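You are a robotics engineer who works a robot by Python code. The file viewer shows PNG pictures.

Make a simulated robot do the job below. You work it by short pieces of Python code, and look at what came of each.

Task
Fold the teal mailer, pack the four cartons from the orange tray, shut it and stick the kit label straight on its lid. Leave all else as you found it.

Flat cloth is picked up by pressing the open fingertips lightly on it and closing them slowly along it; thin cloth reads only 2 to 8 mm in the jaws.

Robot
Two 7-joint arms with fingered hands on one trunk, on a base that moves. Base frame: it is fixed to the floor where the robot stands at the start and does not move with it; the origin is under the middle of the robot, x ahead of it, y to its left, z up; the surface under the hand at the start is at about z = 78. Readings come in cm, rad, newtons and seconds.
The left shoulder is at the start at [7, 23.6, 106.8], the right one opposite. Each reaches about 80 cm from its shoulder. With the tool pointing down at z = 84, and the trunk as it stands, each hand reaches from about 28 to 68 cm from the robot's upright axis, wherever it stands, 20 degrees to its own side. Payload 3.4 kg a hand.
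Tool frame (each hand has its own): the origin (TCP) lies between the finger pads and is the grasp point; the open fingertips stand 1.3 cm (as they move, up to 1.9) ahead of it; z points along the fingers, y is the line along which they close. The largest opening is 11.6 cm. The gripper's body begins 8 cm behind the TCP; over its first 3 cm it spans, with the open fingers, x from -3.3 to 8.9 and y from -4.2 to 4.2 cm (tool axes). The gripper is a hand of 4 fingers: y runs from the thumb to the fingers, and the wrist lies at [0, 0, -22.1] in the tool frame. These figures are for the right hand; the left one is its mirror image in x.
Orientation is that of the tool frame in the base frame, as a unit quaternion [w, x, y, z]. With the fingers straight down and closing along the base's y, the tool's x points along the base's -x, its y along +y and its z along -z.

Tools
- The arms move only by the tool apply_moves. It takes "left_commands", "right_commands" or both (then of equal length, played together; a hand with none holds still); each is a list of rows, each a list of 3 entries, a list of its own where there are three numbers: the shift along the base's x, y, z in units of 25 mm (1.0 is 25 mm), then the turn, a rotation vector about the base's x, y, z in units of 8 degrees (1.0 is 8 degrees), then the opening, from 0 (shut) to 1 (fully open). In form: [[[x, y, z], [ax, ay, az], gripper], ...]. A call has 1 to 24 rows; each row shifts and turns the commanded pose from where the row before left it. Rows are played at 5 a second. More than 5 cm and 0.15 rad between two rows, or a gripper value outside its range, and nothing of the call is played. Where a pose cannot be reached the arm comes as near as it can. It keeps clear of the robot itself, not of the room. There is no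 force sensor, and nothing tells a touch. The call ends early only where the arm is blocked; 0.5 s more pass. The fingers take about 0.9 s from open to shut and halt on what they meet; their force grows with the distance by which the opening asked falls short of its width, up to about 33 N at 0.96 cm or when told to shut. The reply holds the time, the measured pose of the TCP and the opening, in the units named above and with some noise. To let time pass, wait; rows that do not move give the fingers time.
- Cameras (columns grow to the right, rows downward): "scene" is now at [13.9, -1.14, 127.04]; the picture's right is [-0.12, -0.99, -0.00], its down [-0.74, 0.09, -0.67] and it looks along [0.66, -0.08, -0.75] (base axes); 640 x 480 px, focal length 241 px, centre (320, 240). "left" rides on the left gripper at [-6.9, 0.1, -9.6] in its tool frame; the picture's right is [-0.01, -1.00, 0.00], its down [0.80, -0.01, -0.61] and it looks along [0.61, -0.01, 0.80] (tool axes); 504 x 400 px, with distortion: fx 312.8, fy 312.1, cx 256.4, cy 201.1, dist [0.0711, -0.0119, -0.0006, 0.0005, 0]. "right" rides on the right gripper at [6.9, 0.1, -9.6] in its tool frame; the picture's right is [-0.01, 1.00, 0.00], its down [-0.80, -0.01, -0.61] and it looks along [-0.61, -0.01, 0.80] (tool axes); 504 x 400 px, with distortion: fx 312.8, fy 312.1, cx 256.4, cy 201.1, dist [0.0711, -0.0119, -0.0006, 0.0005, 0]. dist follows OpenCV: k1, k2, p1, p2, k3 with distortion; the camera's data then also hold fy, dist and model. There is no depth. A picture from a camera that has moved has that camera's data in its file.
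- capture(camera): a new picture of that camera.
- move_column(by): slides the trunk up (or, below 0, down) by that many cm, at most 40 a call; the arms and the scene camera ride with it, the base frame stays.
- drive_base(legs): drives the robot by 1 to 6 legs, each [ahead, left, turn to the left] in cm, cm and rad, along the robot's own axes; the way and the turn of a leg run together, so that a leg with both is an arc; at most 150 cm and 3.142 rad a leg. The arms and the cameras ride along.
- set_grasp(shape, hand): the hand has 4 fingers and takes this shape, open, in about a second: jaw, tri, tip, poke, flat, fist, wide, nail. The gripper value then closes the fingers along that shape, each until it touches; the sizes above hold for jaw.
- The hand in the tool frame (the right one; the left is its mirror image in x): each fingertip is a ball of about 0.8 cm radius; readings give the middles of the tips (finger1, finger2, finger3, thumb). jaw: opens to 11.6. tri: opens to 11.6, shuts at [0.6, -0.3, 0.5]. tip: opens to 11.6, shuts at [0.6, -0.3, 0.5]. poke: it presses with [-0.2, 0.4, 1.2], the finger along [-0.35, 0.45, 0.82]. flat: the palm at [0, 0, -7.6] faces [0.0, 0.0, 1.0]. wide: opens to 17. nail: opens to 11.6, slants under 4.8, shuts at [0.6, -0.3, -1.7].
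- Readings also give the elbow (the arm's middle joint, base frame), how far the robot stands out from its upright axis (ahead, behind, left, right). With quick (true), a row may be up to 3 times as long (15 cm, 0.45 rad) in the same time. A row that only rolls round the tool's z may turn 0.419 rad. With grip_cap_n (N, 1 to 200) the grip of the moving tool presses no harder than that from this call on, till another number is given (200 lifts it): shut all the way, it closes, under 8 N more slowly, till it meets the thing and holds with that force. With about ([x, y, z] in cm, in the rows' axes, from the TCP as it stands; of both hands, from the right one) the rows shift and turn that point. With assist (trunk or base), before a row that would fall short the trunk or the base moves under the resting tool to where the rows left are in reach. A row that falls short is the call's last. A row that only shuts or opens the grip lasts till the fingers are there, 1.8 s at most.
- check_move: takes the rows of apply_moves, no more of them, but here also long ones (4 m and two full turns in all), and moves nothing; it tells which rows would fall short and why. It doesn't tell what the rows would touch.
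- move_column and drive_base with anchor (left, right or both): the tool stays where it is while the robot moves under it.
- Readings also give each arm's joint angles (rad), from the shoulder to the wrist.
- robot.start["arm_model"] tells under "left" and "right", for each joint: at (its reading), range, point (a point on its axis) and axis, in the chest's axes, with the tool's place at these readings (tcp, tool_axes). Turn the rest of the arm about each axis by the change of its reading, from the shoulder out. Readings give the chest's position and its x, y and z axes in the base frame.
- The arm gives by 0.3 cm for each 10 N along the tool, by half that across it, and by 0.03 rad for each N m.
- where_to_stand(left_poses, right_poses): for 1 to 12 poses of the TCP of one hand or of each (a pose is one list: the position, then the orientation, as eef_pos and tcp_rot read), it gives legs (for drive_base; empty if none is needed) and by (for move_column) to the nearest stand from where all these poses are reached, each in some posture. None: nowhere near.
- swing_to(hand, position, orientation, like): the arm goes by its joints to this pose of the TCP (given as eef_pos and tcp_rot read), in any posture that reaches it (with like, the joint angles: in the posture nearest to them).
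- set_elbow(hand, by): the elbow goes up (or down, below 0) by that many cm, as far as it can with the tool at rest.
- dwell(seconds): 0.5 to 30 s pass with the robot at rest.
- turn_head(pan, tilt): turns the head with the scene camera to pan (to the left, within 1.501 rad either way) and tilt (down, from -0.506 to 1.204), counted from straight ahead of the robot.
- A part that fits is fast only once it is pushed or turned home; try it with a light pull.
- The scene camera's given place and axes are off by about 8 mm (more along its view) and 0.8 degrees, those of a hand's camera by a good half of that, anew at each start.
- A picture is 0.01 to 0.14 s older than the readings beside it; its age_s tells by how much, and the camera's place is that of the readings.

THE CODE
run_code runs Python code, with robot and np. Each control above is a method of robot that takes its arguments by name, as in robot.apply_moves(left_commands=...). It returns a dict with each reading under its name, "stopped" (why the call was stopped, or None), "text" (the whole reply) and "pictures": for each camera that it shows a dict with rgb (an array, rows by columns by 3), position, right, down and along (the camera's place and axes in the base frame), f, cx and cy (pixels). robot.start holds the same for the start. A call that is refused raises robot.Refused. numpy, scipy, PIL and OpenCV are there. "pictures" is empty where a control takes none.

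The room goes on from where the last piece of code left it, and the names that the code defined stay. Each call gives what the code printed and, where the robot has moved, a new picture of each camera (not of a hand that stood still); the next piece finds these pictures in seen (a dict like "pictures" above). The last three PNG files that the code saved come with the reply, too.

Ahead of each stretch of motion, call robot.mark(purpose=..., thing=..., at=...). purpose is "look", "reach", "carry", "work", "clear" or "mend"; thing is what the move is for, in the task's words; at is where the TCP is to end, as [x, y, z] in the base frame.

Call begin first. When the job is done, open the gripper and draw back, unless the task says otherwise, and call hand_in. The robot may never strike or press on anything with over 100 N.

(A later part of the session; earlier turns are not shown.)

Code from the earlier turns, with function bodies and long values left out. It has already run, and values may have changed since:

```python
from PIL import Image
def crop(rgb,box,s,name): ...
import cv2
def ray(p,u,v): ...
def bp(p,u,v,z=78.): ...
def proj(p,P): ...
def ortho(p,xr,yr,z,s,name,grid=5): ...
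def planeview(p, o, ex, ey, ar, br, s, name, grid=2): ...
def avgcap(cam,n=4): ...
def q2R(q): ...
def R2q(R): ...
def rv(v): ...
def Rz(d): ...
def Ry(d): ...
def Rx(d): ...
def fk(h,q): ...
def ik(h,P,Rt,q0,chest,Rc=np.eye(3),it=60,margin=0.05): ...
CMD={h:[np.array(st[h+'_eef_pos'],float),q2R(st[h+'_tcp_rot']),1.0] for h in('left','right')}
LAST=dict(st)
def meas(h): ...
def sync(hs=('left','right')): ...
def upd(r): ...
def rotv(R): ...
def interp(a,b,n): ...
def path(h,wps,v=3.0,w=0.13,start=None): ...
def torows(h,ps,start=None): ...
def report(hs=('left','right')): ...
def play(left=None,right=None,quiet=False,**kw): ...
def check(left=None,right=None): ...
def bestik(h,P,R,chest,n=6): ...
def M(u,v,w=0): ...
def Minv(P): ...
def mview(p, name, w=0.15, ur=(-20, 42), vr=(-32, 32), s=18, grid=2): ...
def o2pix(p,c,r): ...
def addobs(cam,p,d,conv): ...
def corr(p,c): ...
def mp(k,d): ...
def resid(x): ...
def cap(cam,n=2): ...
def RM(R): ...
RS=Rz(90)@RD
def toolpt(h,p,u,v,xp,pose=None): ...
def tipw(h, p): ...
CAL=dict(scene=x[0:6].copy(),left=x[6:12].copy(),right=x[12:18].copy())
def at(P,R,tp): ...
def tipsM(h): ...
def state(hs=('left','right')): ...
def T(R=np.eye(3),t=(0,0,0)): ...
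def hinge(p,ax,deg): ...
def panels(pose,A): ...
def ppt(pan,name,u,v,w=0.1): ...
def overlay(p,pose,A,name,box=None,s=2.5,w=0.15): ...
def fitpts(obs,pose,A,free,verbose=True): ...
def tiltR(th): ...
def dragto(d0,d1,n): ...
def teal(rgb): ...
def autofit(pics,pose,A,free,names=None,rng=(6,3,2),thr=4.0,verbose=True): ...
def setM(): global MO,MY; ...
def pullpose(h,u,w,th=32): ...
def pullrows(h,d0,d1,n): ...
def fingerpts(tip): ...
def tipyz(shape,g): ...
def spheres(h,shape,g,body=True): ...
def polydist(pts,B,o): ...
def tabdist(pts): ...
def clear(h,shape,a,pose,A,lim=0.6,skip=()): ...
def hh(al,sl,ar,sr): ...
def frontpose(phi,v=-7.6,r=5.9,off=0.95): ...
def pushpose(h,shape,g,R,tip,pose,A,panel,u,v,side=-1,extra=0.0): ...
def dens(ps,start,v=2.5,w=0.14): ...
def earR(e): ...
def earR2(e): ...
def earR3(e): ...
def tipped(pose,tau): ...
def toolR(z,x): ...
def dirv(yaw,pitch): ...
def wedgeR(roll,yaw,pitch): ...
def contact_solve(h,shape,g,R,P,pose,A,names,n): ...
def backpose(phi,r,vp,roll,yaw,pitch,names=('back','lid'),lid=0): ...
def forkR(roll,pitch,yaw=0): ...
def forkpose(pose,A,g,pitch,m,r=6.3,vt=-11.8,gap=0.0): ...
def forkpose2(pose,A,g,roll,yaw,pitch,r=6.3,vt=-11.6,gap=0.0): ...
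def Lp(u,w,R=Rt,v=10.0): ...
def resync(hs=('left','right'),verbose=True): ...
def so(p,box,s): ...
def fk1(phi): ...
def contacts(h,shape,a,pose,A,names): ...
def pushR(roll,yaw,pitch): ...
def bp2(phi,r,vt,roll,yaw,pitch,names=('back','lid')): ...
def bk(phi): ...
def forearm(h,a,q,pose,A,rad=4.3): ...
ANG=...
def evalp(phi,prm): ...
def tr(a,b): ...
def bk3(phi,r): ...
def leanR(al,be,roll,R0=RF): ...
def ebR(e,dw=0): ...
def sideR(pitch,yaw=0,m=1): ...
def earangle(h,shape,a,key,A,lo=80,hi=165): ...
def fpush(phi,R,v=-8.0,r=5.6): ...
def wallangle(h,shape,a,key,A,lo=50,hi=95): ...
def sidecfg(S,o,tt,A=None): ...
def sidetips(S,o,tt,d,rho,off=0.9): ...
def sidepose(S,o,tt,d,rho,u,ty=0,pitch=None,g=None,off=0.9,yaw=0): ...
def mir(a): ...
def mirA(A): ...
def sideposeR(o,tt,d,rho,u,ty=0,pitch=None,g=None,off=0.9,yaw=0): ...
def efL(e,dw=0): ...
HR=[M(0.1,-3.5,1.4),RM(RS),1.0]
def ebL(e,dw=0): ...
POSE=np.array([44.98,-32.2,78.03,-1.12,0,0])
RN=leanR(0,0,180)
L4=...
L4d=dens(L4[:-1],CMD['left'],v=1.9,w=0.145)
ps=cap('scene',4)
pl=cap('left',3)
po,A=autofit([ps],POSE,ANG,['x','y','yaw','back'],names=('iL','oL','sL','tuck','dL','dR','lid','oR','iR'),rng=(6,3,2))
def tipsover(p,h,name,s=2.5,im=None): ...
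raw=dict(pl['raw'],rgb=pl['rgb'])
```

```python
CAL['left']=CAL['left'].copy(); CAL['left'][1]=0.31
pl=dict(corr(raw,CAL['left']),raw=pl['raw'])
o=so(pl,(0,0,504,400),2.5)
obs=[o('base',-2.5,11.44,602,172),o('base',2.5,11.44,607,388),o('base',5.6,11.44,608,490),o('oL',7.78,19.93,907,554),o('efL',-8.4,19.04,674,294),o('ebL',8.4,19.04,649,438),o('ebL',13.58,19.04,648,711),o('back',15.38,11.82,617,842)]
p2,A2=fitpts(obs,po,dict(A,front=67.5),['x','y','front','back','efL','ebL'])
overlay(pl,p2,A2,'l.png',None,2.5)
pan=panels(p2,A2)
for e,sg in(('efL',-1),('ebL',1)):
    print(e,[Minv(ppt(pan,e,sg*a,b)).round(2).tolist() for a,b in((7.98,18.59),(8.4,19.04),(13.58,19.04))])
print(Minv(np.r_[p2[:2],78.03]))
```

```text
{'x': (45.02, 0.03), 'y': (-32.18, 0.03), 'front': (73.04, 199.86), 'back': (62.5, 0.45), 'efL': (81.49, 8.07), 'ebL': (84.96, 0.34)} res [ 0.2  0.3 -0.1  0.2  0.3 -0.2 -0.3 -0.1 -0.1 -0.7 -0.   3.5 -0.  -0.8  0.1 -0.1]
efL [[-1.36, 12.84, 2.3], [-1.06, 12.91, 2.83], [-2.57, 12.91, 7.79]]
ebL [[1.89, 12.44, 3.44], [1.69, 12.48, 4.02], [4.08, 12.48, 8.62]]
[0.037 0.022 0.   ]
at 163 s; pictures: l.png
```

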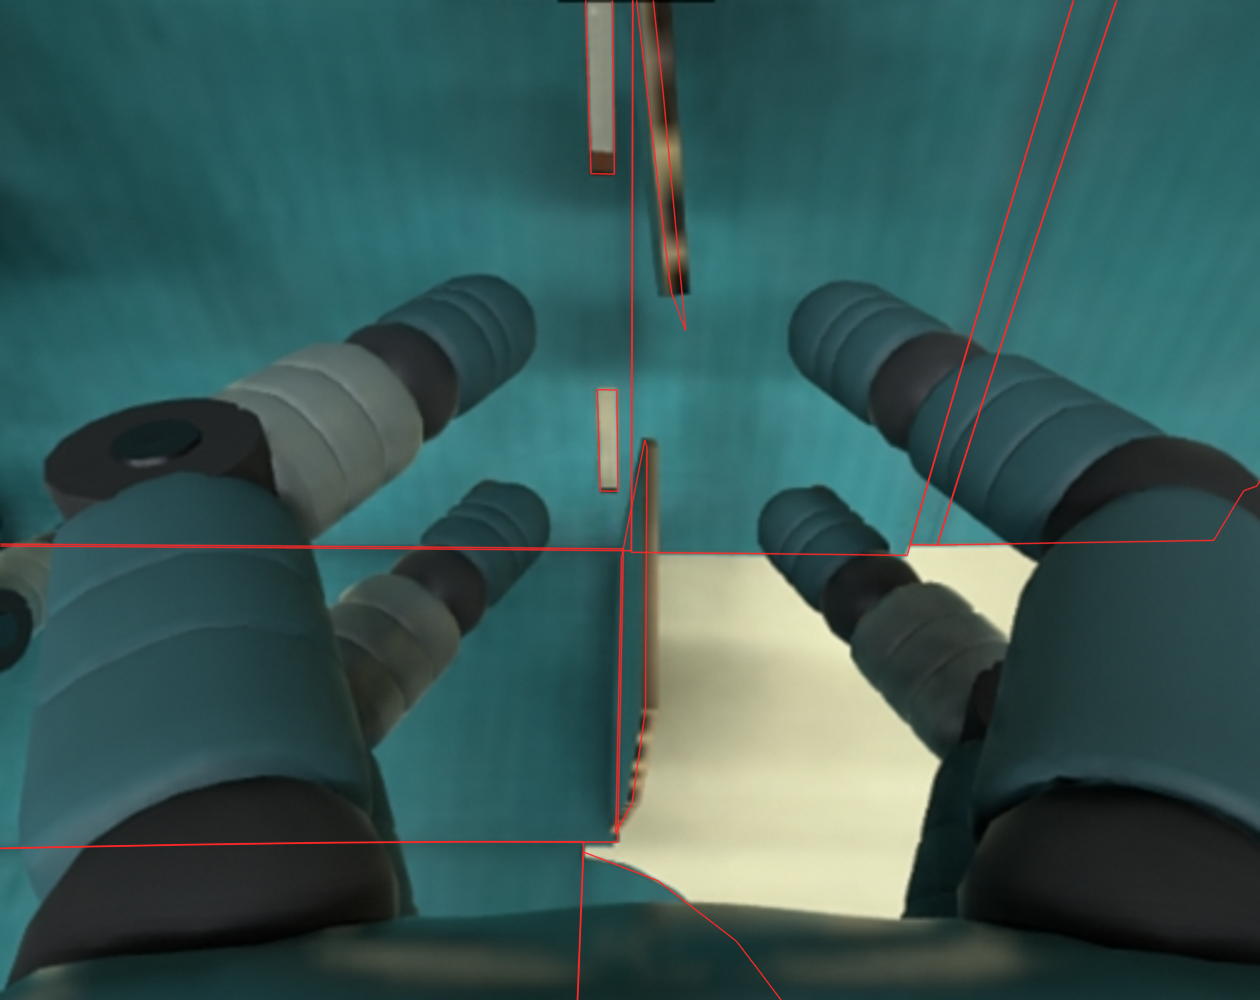

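```python
POSE=np.array([45.01,-32.19,78.03,-1.1,0,0]); setM()
ANG.update(front=67.5,back=62.6,ebL=85,efL=81.5)
Rt7=leanR(0,7.5,180)
g0=mir([at(M(0.17,-12.45,3.72),Rt7,[0,0,0.5]),Rt7,0.2])
La=dens([g0],CMD['left'],v=1.5,w=0.07)
robot.mark(purpose='reach',thing='teal mailer left ears',at=g0[0].round(1).tolist())
play(left=La+[g0]+[[g0[0],g0[1],0]],quiet=True); state(('left',)); print(LAST['left_gripper_width'])
g1=mir([M(0.0,-11.95,1.75),RN,0])
robot.mark(purpose='work',thing='teal mailer front and back walls',at=g1[0].round(1).tolist())
play(left=dens([g1],CMD['left'],v=0.55,w=0.05)); state()
ps=cap('scene',4); pl=cap('left',3); pr=cap('right',2)
A=dict(ANG,front=85,back=85,efL=89,ebL=89)
po,A=autofit([ps],POSE,A,['x','y','yaw','back'],names=('iL','oL','sL','tuck','dL','dR','lid','oR','iR'),rng=(8,6,3,2))
overlay(ps,po,A,'s.png',(140,130,420,400),4)
overlay(pl,po,A,'l.png',None,2);
```

```text
left tcpM [ 0.07 12.52  4.06] tips tool [[-1.91, 0.5, 0.38], [1.86, 0.6, 0.37], [1.88, -0.61, 0.42], [-1.87, -0.74, 0.31]] 
   tipsM [[-1.78, 12.02, 3.45], [1.96, 11.92, 3.93], [1.99, 13.13, 3.88], [-1.75, 13.26, 3.51]]
0.12
t 167.7
left pos [ 45.11 -20.24  80.6 ] err [-0.13  0.    0.82] rot err deg [ 0.3 -0.3  0.2] w 0.43 q [2.243, 0.525, -2.417, 2.147, -1.262, 0.918, 2.882] elb [36.25, 2.76, 120.74]
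left tcpM [-0.13 11.95  2.57] tips tool [[-1.95, 0.07, 0.12], [1.94, 0.48, 0.32], [1.93, -0.65, 0.38], [-1.81, -0.6, 0.16]] 
   tipsM [[-2.08, 11.87, 2.44], [1.81, 11.48, 2.26], [1.8, 12.61, 2.21], [-1.94, 12.54, 2.4]]
right tcpM [ 0.01 -3.55  1.34] tips tool [[1.94, 6.55, 0.47], [-1.9, 6.62, 0.48], [-1.83, -6.6, 0.5], [1.83, -6.57, 0.38]] 
   tipsM [[-6.54, -5.5, 0.86], [-6.62, -1.66, 0.87], [6.6, -1.7, 0.85], [6.58, -5.36, 0.95]]
84 pts {'x': (44.92, 0.1), 'y': (-32.16, 0.08), 'yaw': (-1.38, 0.25), 'back': (76.14, 0.5)} med 0.25
at 168 s; pictures: scene, left, s.png, l.png
```

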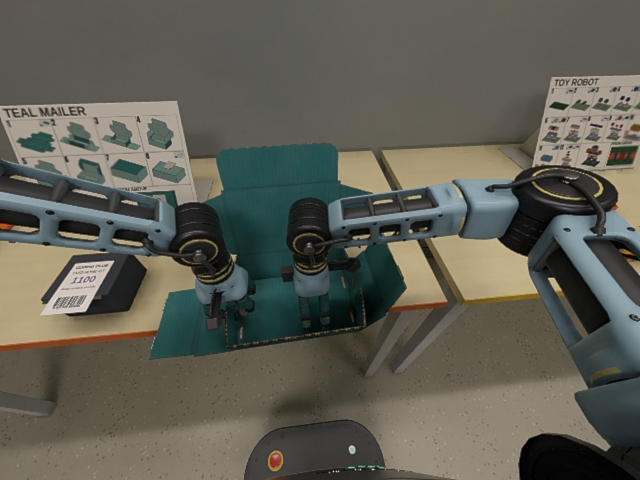

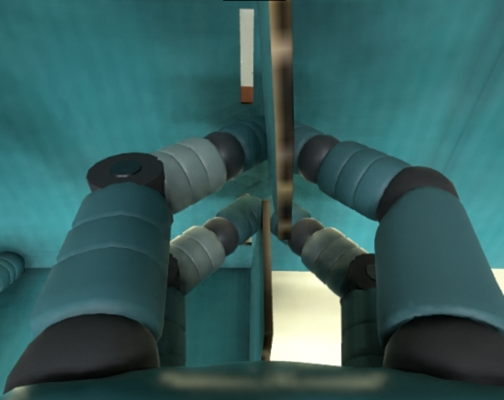

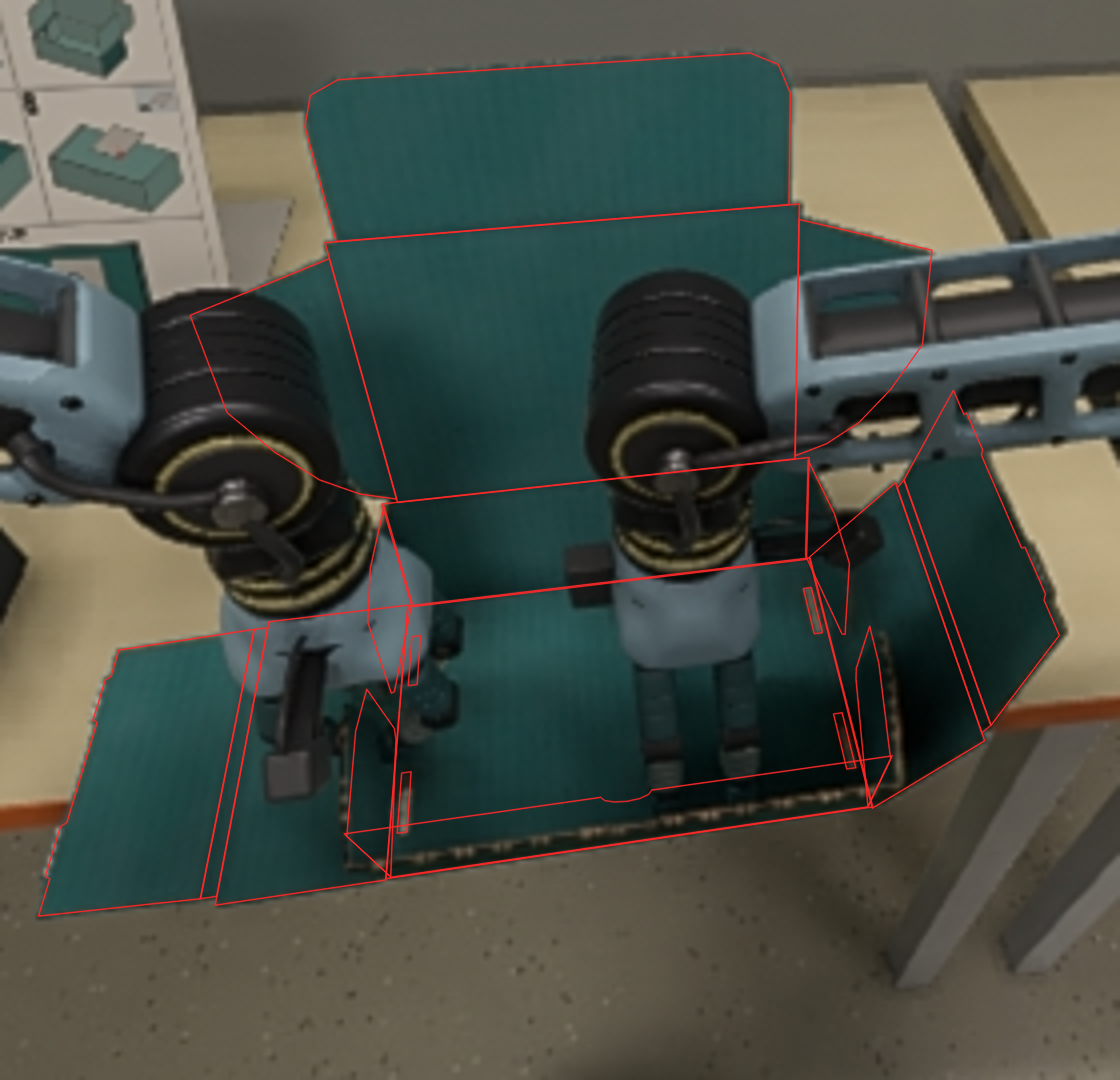

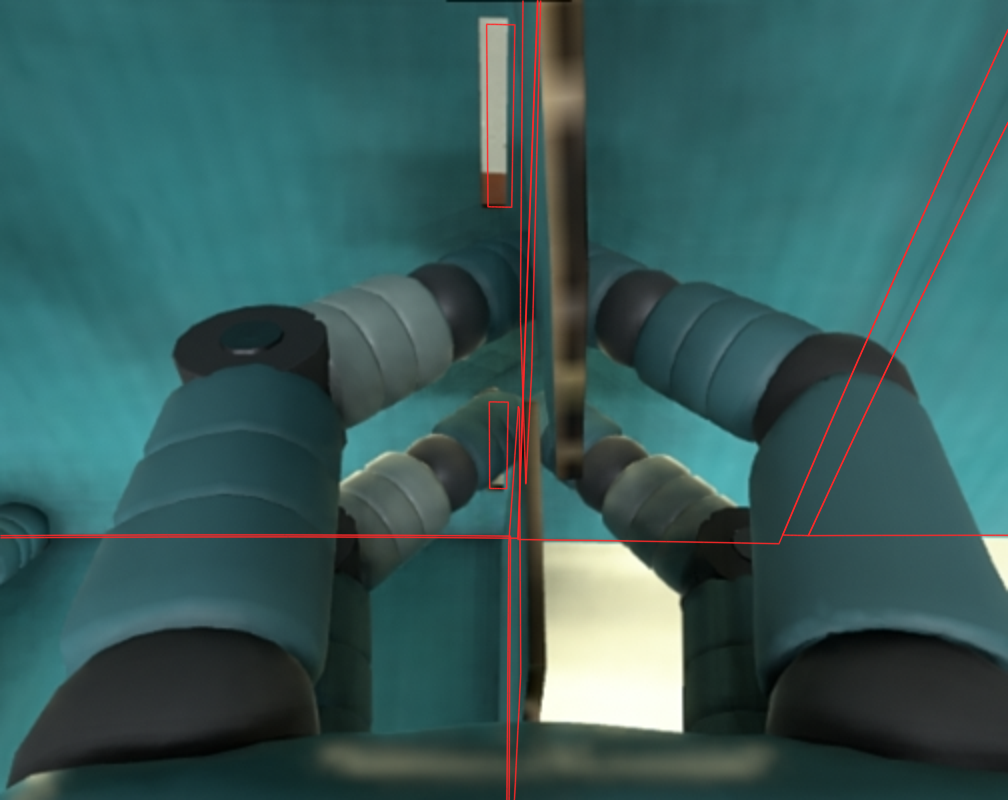

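```python
g2=mir([M(0.1,-11.9,1.45),RN,0])
robot.mark(purpose='work',thing='teal mailer front and back walls',at=g2[0].round(1).tolist())
play(left=[CMD['left']]*2+interp(CMD['left'],g2,2),grip_cap_n=10); state(('left',))
ps=cap('scene',4); pl=cap('left',3); pr=cap('right',2)
A=dict(ANG,front=85,back=85,efL=89,ebL=89)
po,A=autofit([ps],POSE,A,['x','y','yaw','back'],names=('iL','oL','sL','tuck','dL','dR','lid','oR','iR'),rng=(8,6,3,2))
overlay(ps,po,A,'s.png',(140,130,420,400),4)
overlay(pl,po,A,'l.png',None,2);
```

```text
t 169.1
left pos [ 45.19 -20.34  79.8 ] err [-0.15 -0.05  0.32] rot err deg [ 0.3  0.2 -0.2] w 0.34 q [2.22, 0.513, -2.423, 2.133, -1.269, 0.906, 2.883] elb [36.91, 2.47, 119.95]
left tcpM [-0.05 11.85  1.77] tips tool [[-1.96, 0.2, 0.28], [1.89, 0.66, 0.33], [1.91, -0.81, 0.3], [-1.79, -0.74, 0.25]] 
   tipsM [[-2.01, 11.66, 1.5], [1.84, 11.19, 1.43], [1.86, 12.66, 1.47], [-1.84, 12.6, 1.53]]
71 pts {'x': (44.88, 0.11), 'y': (-32.17, 0.08), 'yaw': (-1.46, 0.28), 'back': (83.8, 0.35)} med 0.25
at 169 s; pictures: scene, left, s.png, l.png
```

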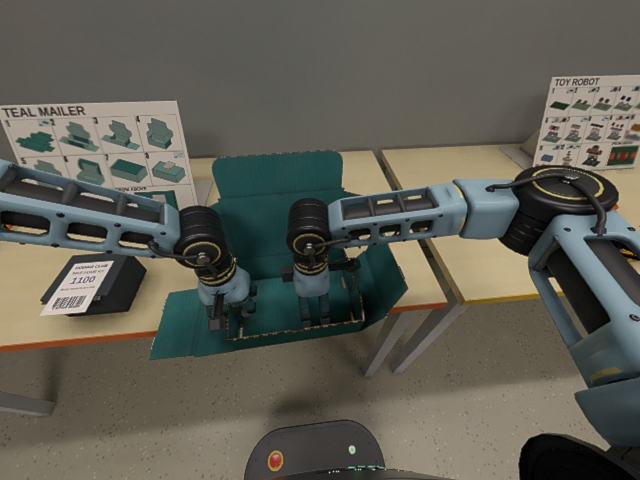

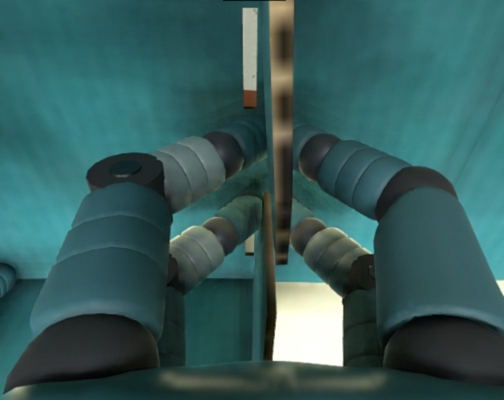

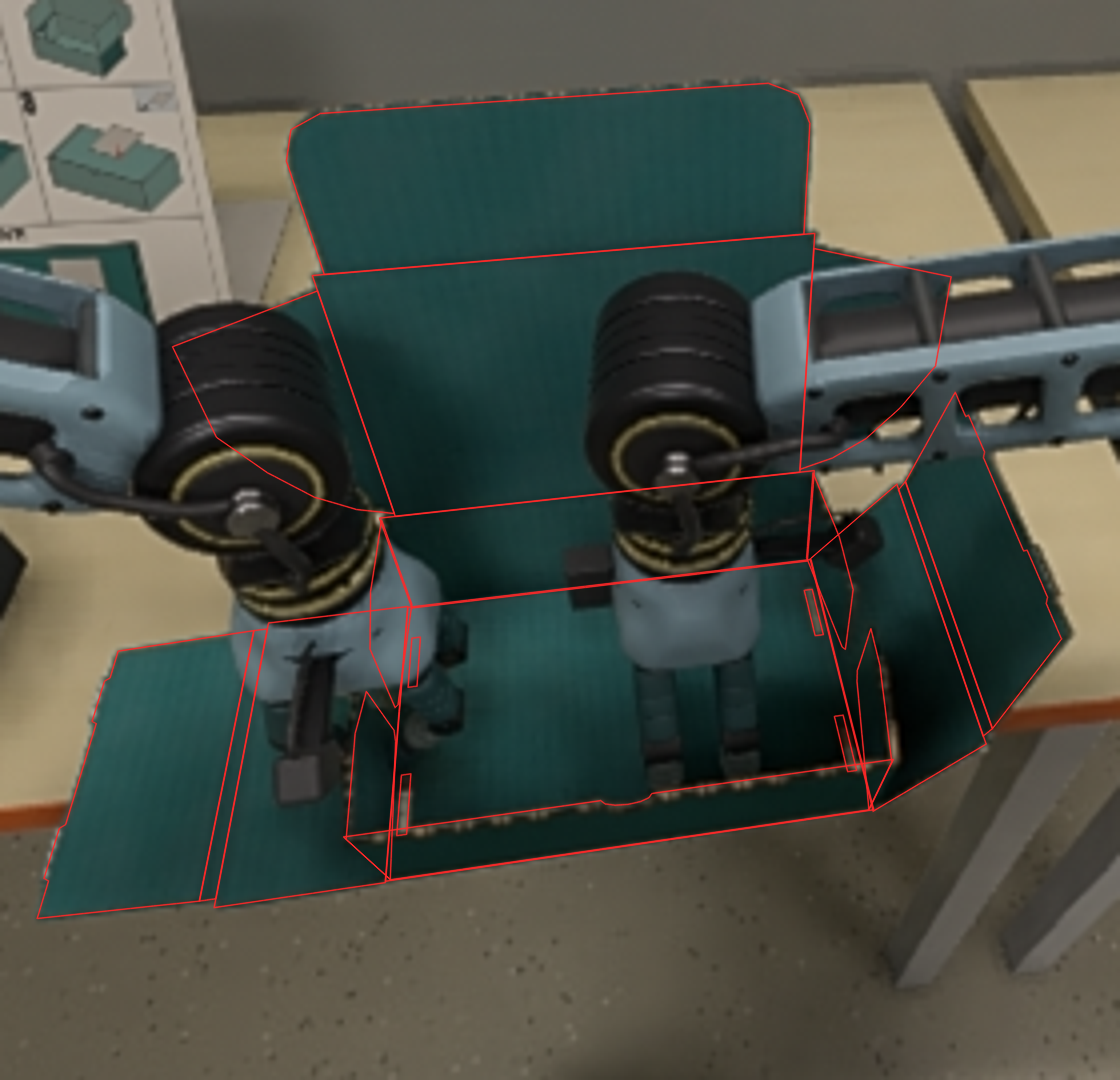

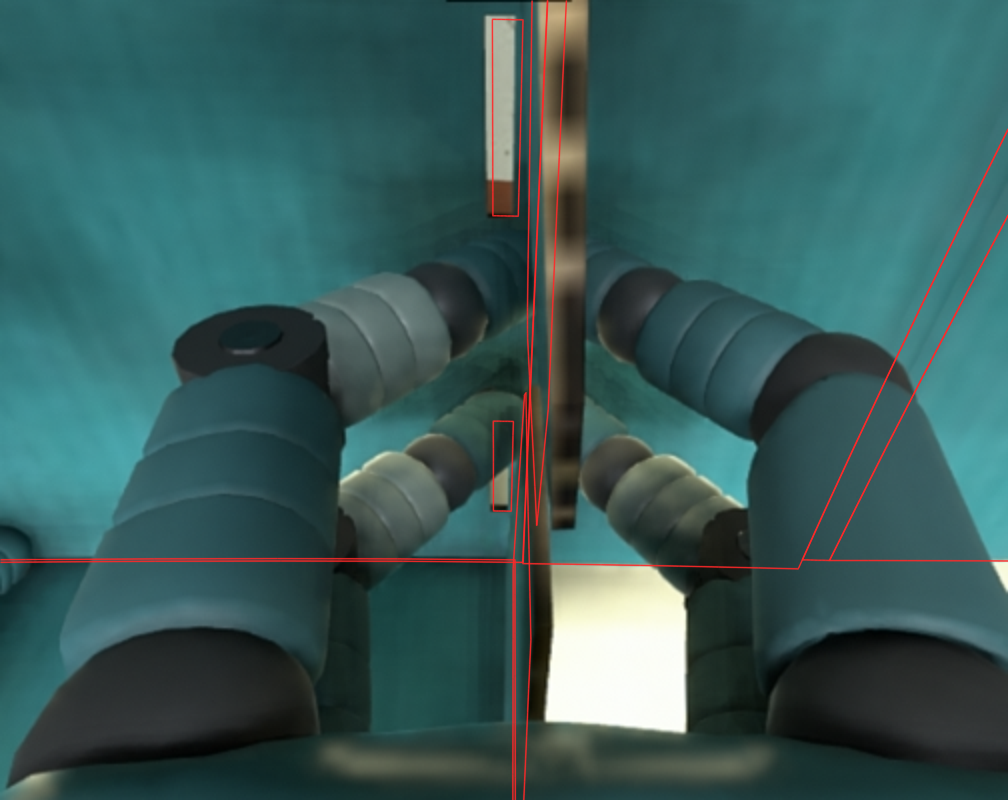

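```python
g3=mir([M(0.1,-11.9,0.65),RN,0])
robot.mark(purpose='work',thing='teal mailer front and back walls',at=g3[0].round(1).tolist())
play(left=interp(CMD['left'],g3,2)+[g3],quiet=True)
play(left=[g3],grip_cap_n=200); state(('left',))
ps=cap('scene',4); pl=cap('left',3); pr=cap('right',2)
A=dict(ANG,front=88,back=88,efL=89,ebL=89)
po,A=autofit([ps],POSE,A,['x','y','yaw','back'],names=('iL','oL','sL','tuck','dL','dR','lid','oR','iR'),rng=(8,6,3,2))
overlay(ps,po,A,'s.png',(140,130,420,400),4)
overlay(pl,po,A,'l.png',None,2); overlay(pr,po,A,'r.png',None,2);
```

```text
t 171.1
left pos [ 45.13 -20.21  79.58] err [-0.21  0.08  0.9 ] rot err deg [ 0.7 -0.5  0.2] w 0.4 q [2.218, 0.504, -2.429, 2.136, -1.29, 0.897, 2.904] elb [37.09, 2.16, 120.2]
left tcpM [-0.11 11.98  1.55] tips tool [[-1.96, 0.2, 0.28], [1.92, 0.46, 0.32], [1.83, -0.75, 0.29], [-1.83, -0.62, 0.16]] 
   tipsM [[-2.07, 11.78, 1.25], [1.81, 11.53, 1.24], [1.72, 12.74, 1.28], [-1.94, 12.6, 1.38]]
71 pts {'x': (44.91, 0.11), 'y': (-32.2, 0.08), 'yaw': (-1.43, 0.28), 'back': (84.8, 0.32)} med 0.24
at 171 s; pictures: scene, s.png, l.png, r.png
```

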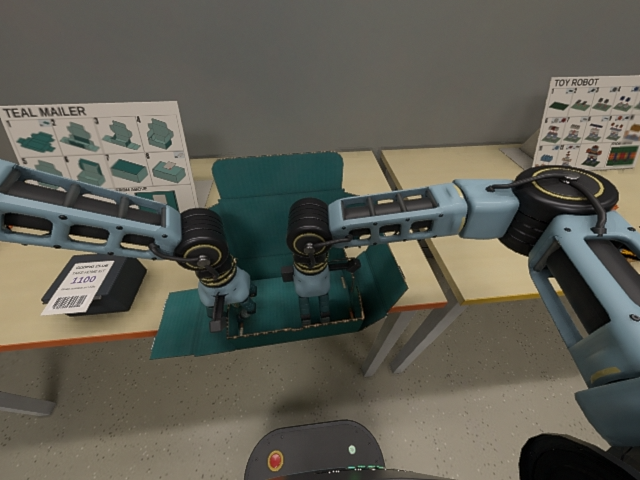

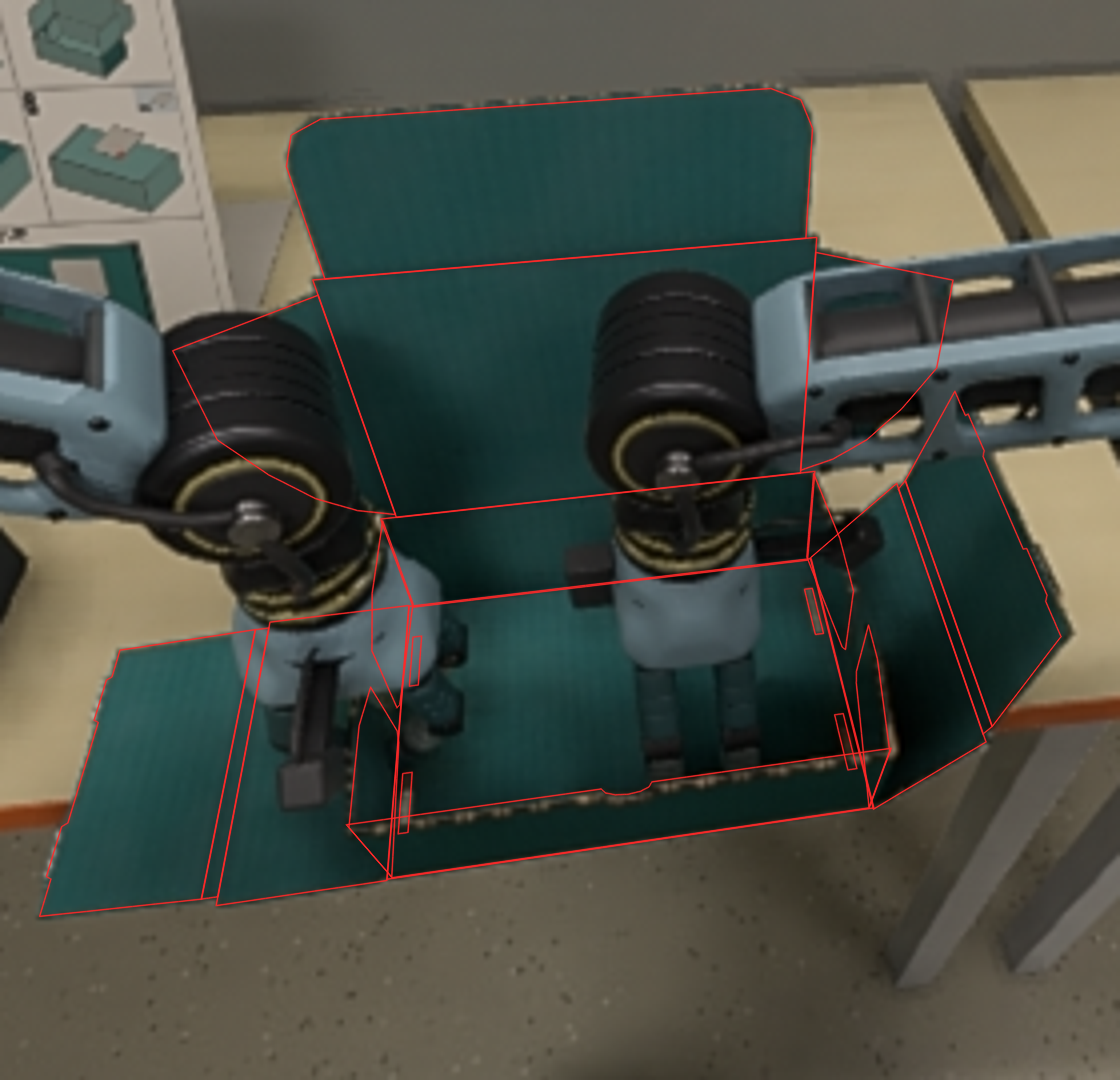

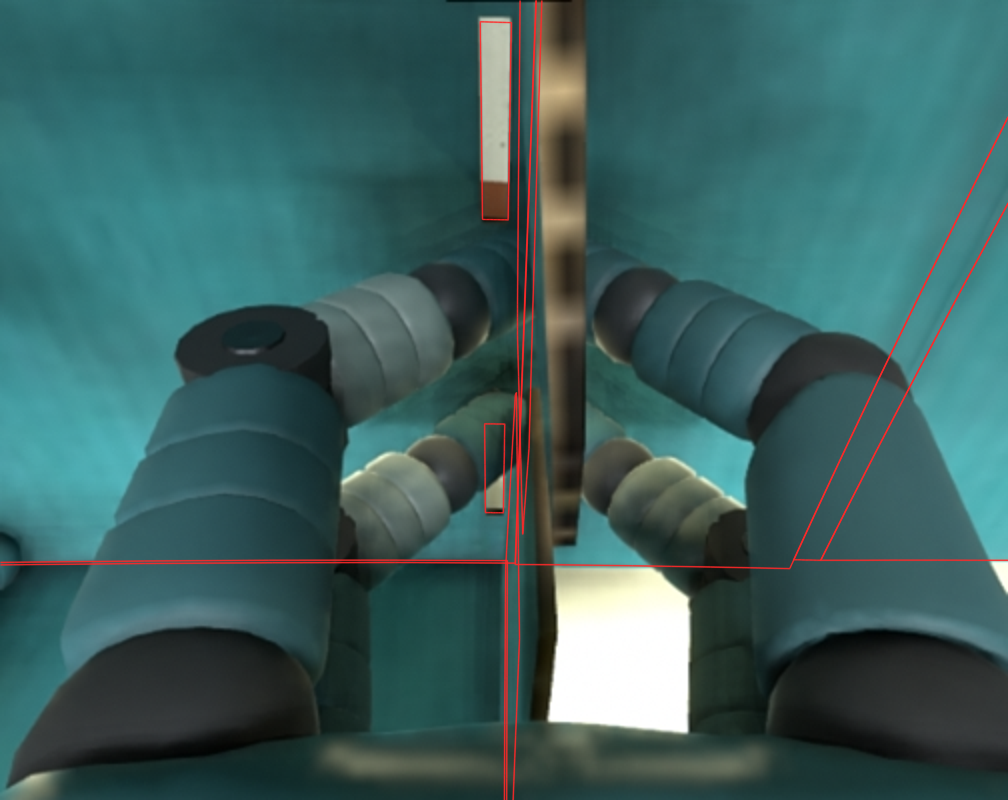

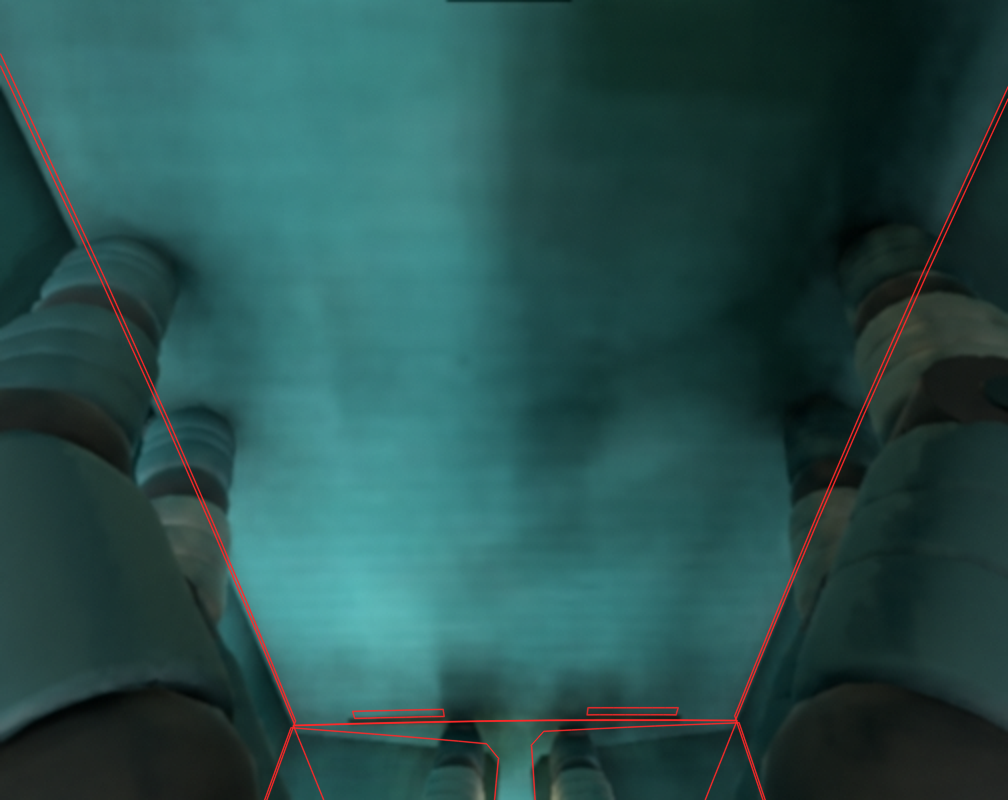

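```python
POSE=np.array([44.95,-32.2,78.03,-1.25,0,0]); setM()
ANG.update(front=86.5,back=85,efL=89,ebL=89)
HLm=[meas('left')[0],meas('left')[1],0.03]
SK=[(53,23,5.6,4.5,1.9,0,8,0.55),(64,24,5.6,4.5,1.9,0,9,0.62),(76,27,5.6,4.5,1.9,0,10,0.68),(86,34,5.6,4.5,1.9),(90,46,5.6,4.5,1.9),(90.5,60,5.5,4.5,1.9),(90.5,75,5.4,4.5,1.9),(90,90,5.3,4.5,1.9),(90,105,5.2,4.4,1.9),(90,120,5.1,4.2,1.9),(90,135,5,4.0,1.9),(90,150,5,3.6,1.9),(90,165,5,3.2,1.9),(90,178,5,3.0,1.9)]
SP=[sideposeR(*k) for k in SK]
R4=[[M(0.1,-3.5,1.9),RM(RS),1.0],[M(0.1,-3.8,4.5),RM(RS),0.85],[M(0,-6,11.5),leanR(8,0,98),0.6],[M(0,-12.5,18.6),leanR(25,0,120),0.45],[M(0,-20.5,20.3),leanR(48,0,150),0.45],[M(0,-23.0,14.5),leanR(68,0,172),0.5],[M(0,-21.6,9.6),sideR(9),0.55]]
R4d=dens(R4,CMD['right'],v=3.4,w=0.145)
for a in R4d: print(Minv(a[0]).round(1),clear('right','jaw',a,POSE,ANG,1.0),hh(HLm,'jaw',a,'jaw')[0])
for k,a in zip(SK,SP): print(k[:2],Minv(a[0]).round(1),round(a[2],2),clear('right','jaw',a,POSE,sidecfg('R',*k[:2]),0.8,skip=('efR','ebR')))
check(right=R4d+SP)
```

```text
[ 0.1 -3.5  1.9] {'base': (0.39, 'f++_0'), 'front': (0.39, 'f++_0'), 'back': (0.22, 'f--_0'), 'table': (0.58, 'f--_0')} 4.6
[ 0.1 -3.8  4.5] {} 5.2
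[ 0.1 -4.5  6.8] {} 7.5
[ 0.  -5.3  9.2] {} 8.2
[ 0.  -6.  11.5] {} 9.1
[ 0.  -7.6 13.3] {} 11.4
[ 0.  -9.3 15. ] {} 13.2
[ -0.  -10.9  16.8] {} 14.3
[ -0.  -12.5  18.6] {} 15.3
[ -0.  -14.1  18.9] {} 16.7
[ -0.  -15.7  19.3] {} 18.2
[  0.  -17.3  19.6] {} 19.7
[  0.  -18.9  20. ] {} 21.4
[  0.  -20.5  20.3] {} 23.1
[  0.  -21.1  18.8] {} 24.0
[  0.  -21.8  17.4] {} 25.0
[  0.  -22.4  16. ] {} 26.0
[  0.  -23.   14.5] {} 27.2
[  0.  -22.3  12. ] {} 27.4
[  0.  -21.6   9.6] {} 27.3
(53, 23) [  0.  -20.4   8.4] 0.55 {'iR': (-0.01, 'f++_0')}
(64, 24) [ -0.  -18.    9.2] 0.62 {'iR': (-0.01, 'f++_0')}
(76, 27) [ -0.  -14.9   9.6] 0.68 {'iR': (-0.01, 'f-+_0')}
(86, 34) [ -0.  -12.3   9.4] 0.71 {'oR': (-0.01, 'f+-_0'), 'iR': (-0.01, 'f++_0')}
(90, 46) [  0.  -11.1   9.1] 0.7 {'oR': (-0.01, 'f--_0'), 'iR': (-0.01, 'f-+_0')}
(90.5, 60) [  0.  -10.5   8.7] 0.67 {'oR': (-0.01, 'f--_0'), 'iR': (-0.01, 'f-+_0')}
(90.5, 75) [  0.  -10.1   8.1] 0.63 {'oR': (-0.01, 'f--_0'), 'iR': (-0.01, 'f++_0')}
(90, 90) [ 0.  -9.9  7.4] 0.58 {'oR': (-0.01, 'f+-_0'), 'iR': (-0.01, 'f++_0')}
(90, 105) [-0.  -9.8  6.7] 0.52 {'oR': (-0.01, 'f+-_0'), 'iR': (-0.01, 'f-+_0')}
(90, 120) [ 0.  -9.9  5.9] 0.45 {'oR': (-0.01, 'f--_0'), 'iR': (-0.01, 'f++_0')}
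(90, 135) [ -0.  -10.2   5.2] 0.37 {'oR': (-0.01, 'f--_0'), 'iR': (-0.01, 'f++_0')}
(90, 150) [  0.  -10.6   4.5] 0.29 {'oR': (-0.01, 'f--_0'), 'iR': (-0.01, 'f++_0')}
(90, 165) [  0.  -11.1   3.9] 0.19 {'oR': (-0.01, 'f--_0'), 'iR': (-0.01, 'f++_0')}
(90, 178) [ -0.  -11.6   3.6] 0.1 {'oR': (-0.01, 'f+-_0'), 'iR': (-0.01, 'f++_0')}
right 34 rows: every row is in reach
right fingertips at the last pose, as now bent (base frame): [[42.9, -37.2, 80.8], [46.7, -37.3, 80.8], [46.4, -50.5, 81.2], [42.7, -50.4, 81.2]]
at 171 s; pictures: scene
```

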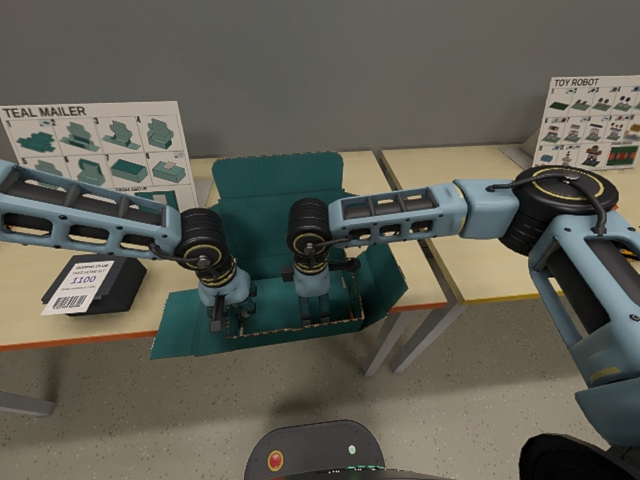

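```python
robot.mark(purpose='reach',thing='teal mailer right side wall',at=R4d[-1][0].round(1).tolist())
play(right=R4d,quiet=True)
robot.mark(purpose='work',thing='teal mailer right side wall',at=SP[5][0].round(1).tolist())
play(right=dens(SP[:6],CMD['right'],v=1.8,w=0.12)); report(('left',)); state()
ps=cap('scene',3); pl=cap('left',2); pr=cap('right',2)
A=sidecfg('R',90.5,60)
po,A=autofit([ps],POSE,A,['x','y','yaw','back'],names=('iL','oL','sL','tuck','dL','dR','lid'),rng=(8,6,3,2))
overlay(ps,po,A,'s.png',(140,130,420,400),4)
overlay(pl,po,A,'l.png',None,2); overlay(pr,po,A,'r.png',None,2);
```

```text
t 179.3
right pos [ 44.71 -42.89  86.57] err [-0.01 -0.21 -0.12] rot err deg [ 0.2 -0.3 -0. ] w 7.77 q [1.557, 1.232, -1.784, 2.119, -0.86, 0.784, 1.998] elb [22.14, -80.67, 106.04]
left pos [ 45.19 -20.25  79.5 ] err [-0.15  0.04  0.82] rot err deg [ 0.6 -0.6  0.2] w 0.41 q [2.224, 0.508, -2.428, 2.138, -1.286, 0.901, 2.901] elb [36.99, 2.49, 120.05]
left tcpM [-0.02 11.95  1.47] tips tool [[-1.96, 0.2, 0.28], [1.92, 0.46, 0.32], [1.83, -0.75, 0.29], [-1.83, -0.62, 0.16]] 
   tipsM [[-1.98, 11.74, 1.17], [1.9, 11.51, 1.16], [1.81, 12.72, 1.21], [-1.85, 12.56, 1.3]]
right tcpM [ -0.01 -10.69   8.54] tips tool [[1.9, 4.7, 0.53], [-1.9, 4.68, 0.44], [-1.9, -4.7, 0.53], [1.8, -4.66, 0.31]] 
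   tipsM [[-1.92, -7.45, 11.98], [1.88, -7.54, 12.03], [1.91, -13.08, 4.47], [-1.79, -13.23, 4.61]]
78 pts {'x': (44.98, 0.1), 'y': (-32.22, 0.07), 'yaw': (-1.34, 0.26), 'back': (84.79, 0.34)} med 0.25
at 179 s; pictures: scene, right, s.png, l.png, r.png
```

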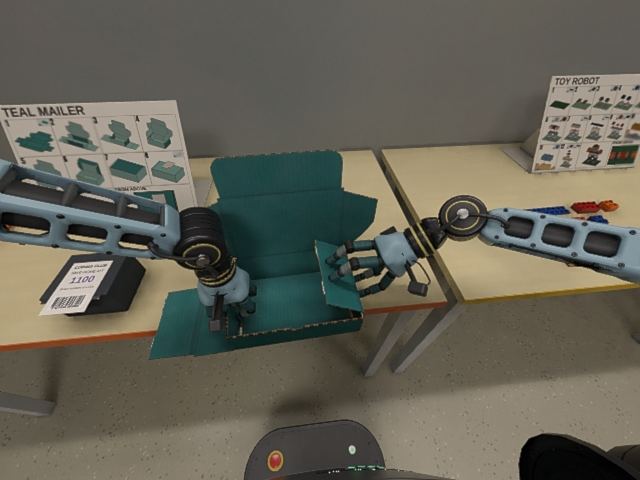

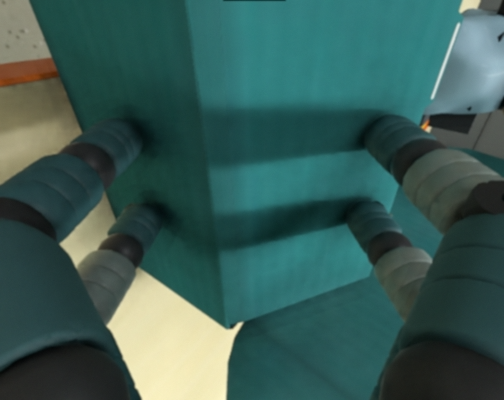

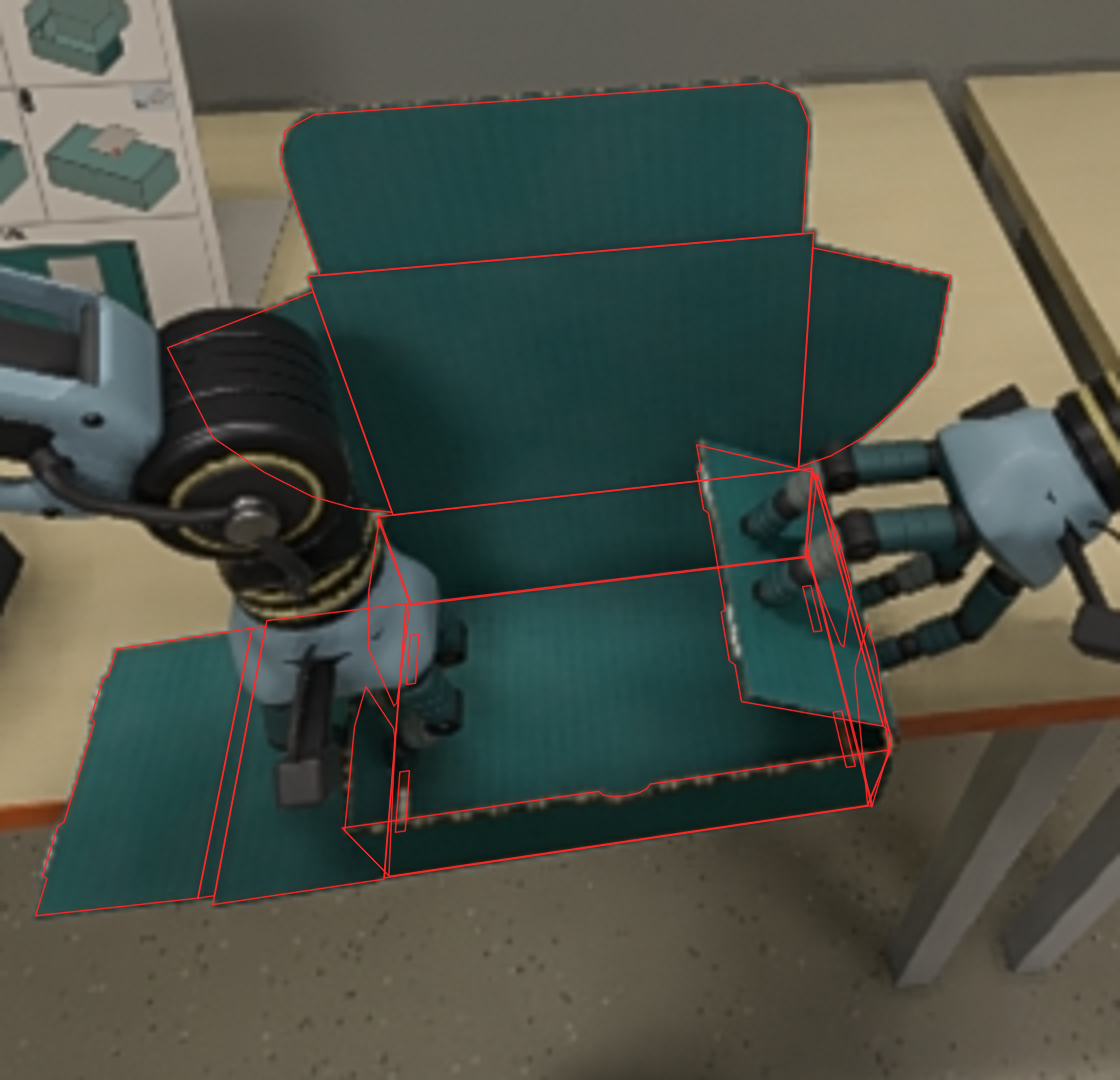

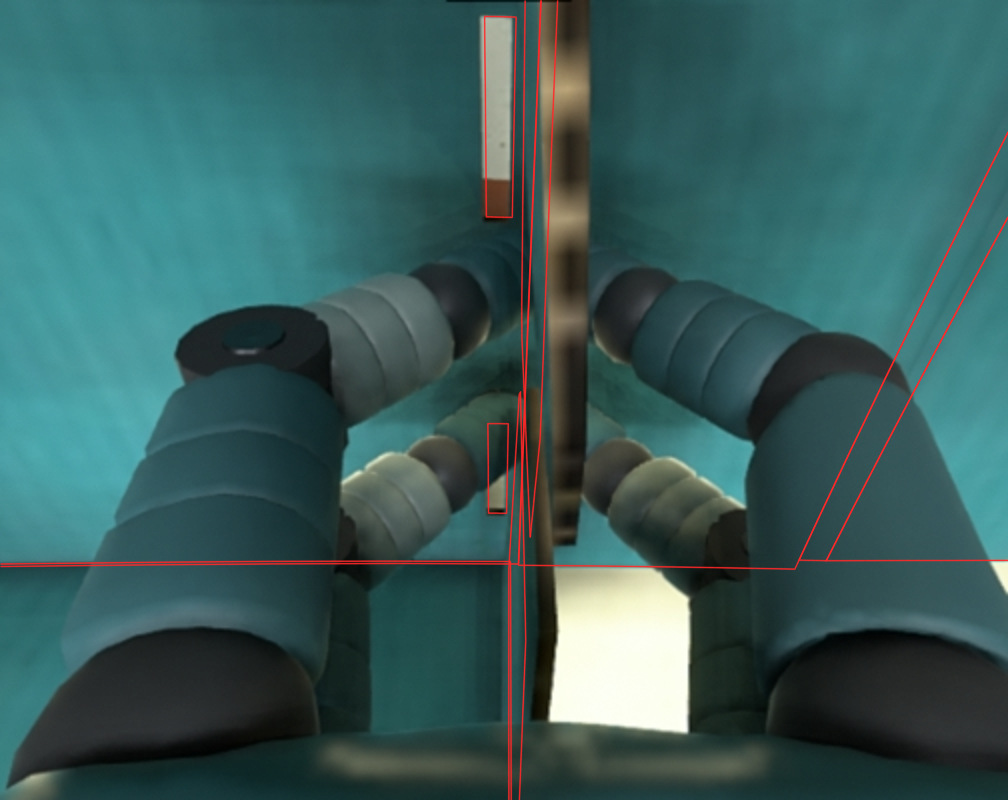

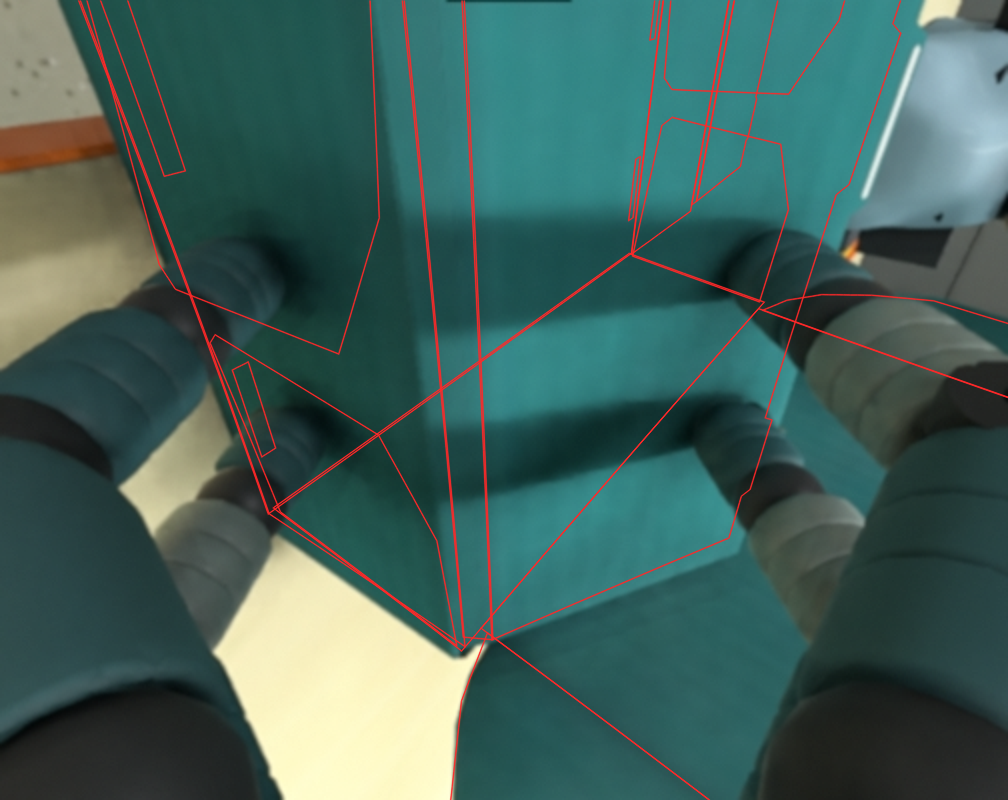

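```python
robot.mark(purpose='work',thing='teal mailer right side wall',at=SP[11][0].round(1).tolist())
play(right=dens(SP[6:12],CMD['right'],v=1.0,w=0.1)); report(('left',)); state(('right',))
ps=cap('scene',3); pl=cap('left',2); pr=cap('right',2)
A=sidecfg('R',90,150)
po,A=autofit([ps],POSE,A,['x','y','yaw','back'],names=('iL','oL','sL','tuck','dL','dR','lid'),rng=(8,6,3,2))
overlay(ps,po,A,'s.png',(220,220,420,380),6)
overlay(pr,po,A,'r.png',None,2);
```

```text
t 182.3
right pos [ 44.71 -42.84  82.49] err [-0.01 -0.08 -0.03] rot err deg [-0.1 -0.1 -0.1] w 3.56 q [1.899, 0.709, -1.991, 2.093, -1.415, 1.162, 2.833] elb [32.59, -72.38, 113.02]
left pos [ 45.21 -20.24  79.48] err [-0.13  0.05  0.8 ] rot err deg [ 0.6 -0.7  0.2] w 0.41 q [2.222, 0.506, -2.429, 2.14, -1.293, 0.895, 2.906] elb [36.76, 2.23, 120.2]
right tcpM [ -0.01 -10.64   4.46] tips tool [[1.9, 2.02, 0.27], [-1.88, 2.05, 0.25], [-1.86, -2.45, 0.35], [1.77, -2.54, 0.32]] 
   tipsM [[-1.9, -8.6, 4.43], [1.88, -8.58, 4.46], [1.85, -13.04, 3.83], [-1.78, -13.12, 3.84]]
63 pts {'x': (45.01, 0.16), 'y': (-32.22, 0.09), 'yaw': (-1.36, 0.42), 'back': (84.81, 0.43)} med 0.25
at 183 s; pictures: scene, right, s.png, r.png
```

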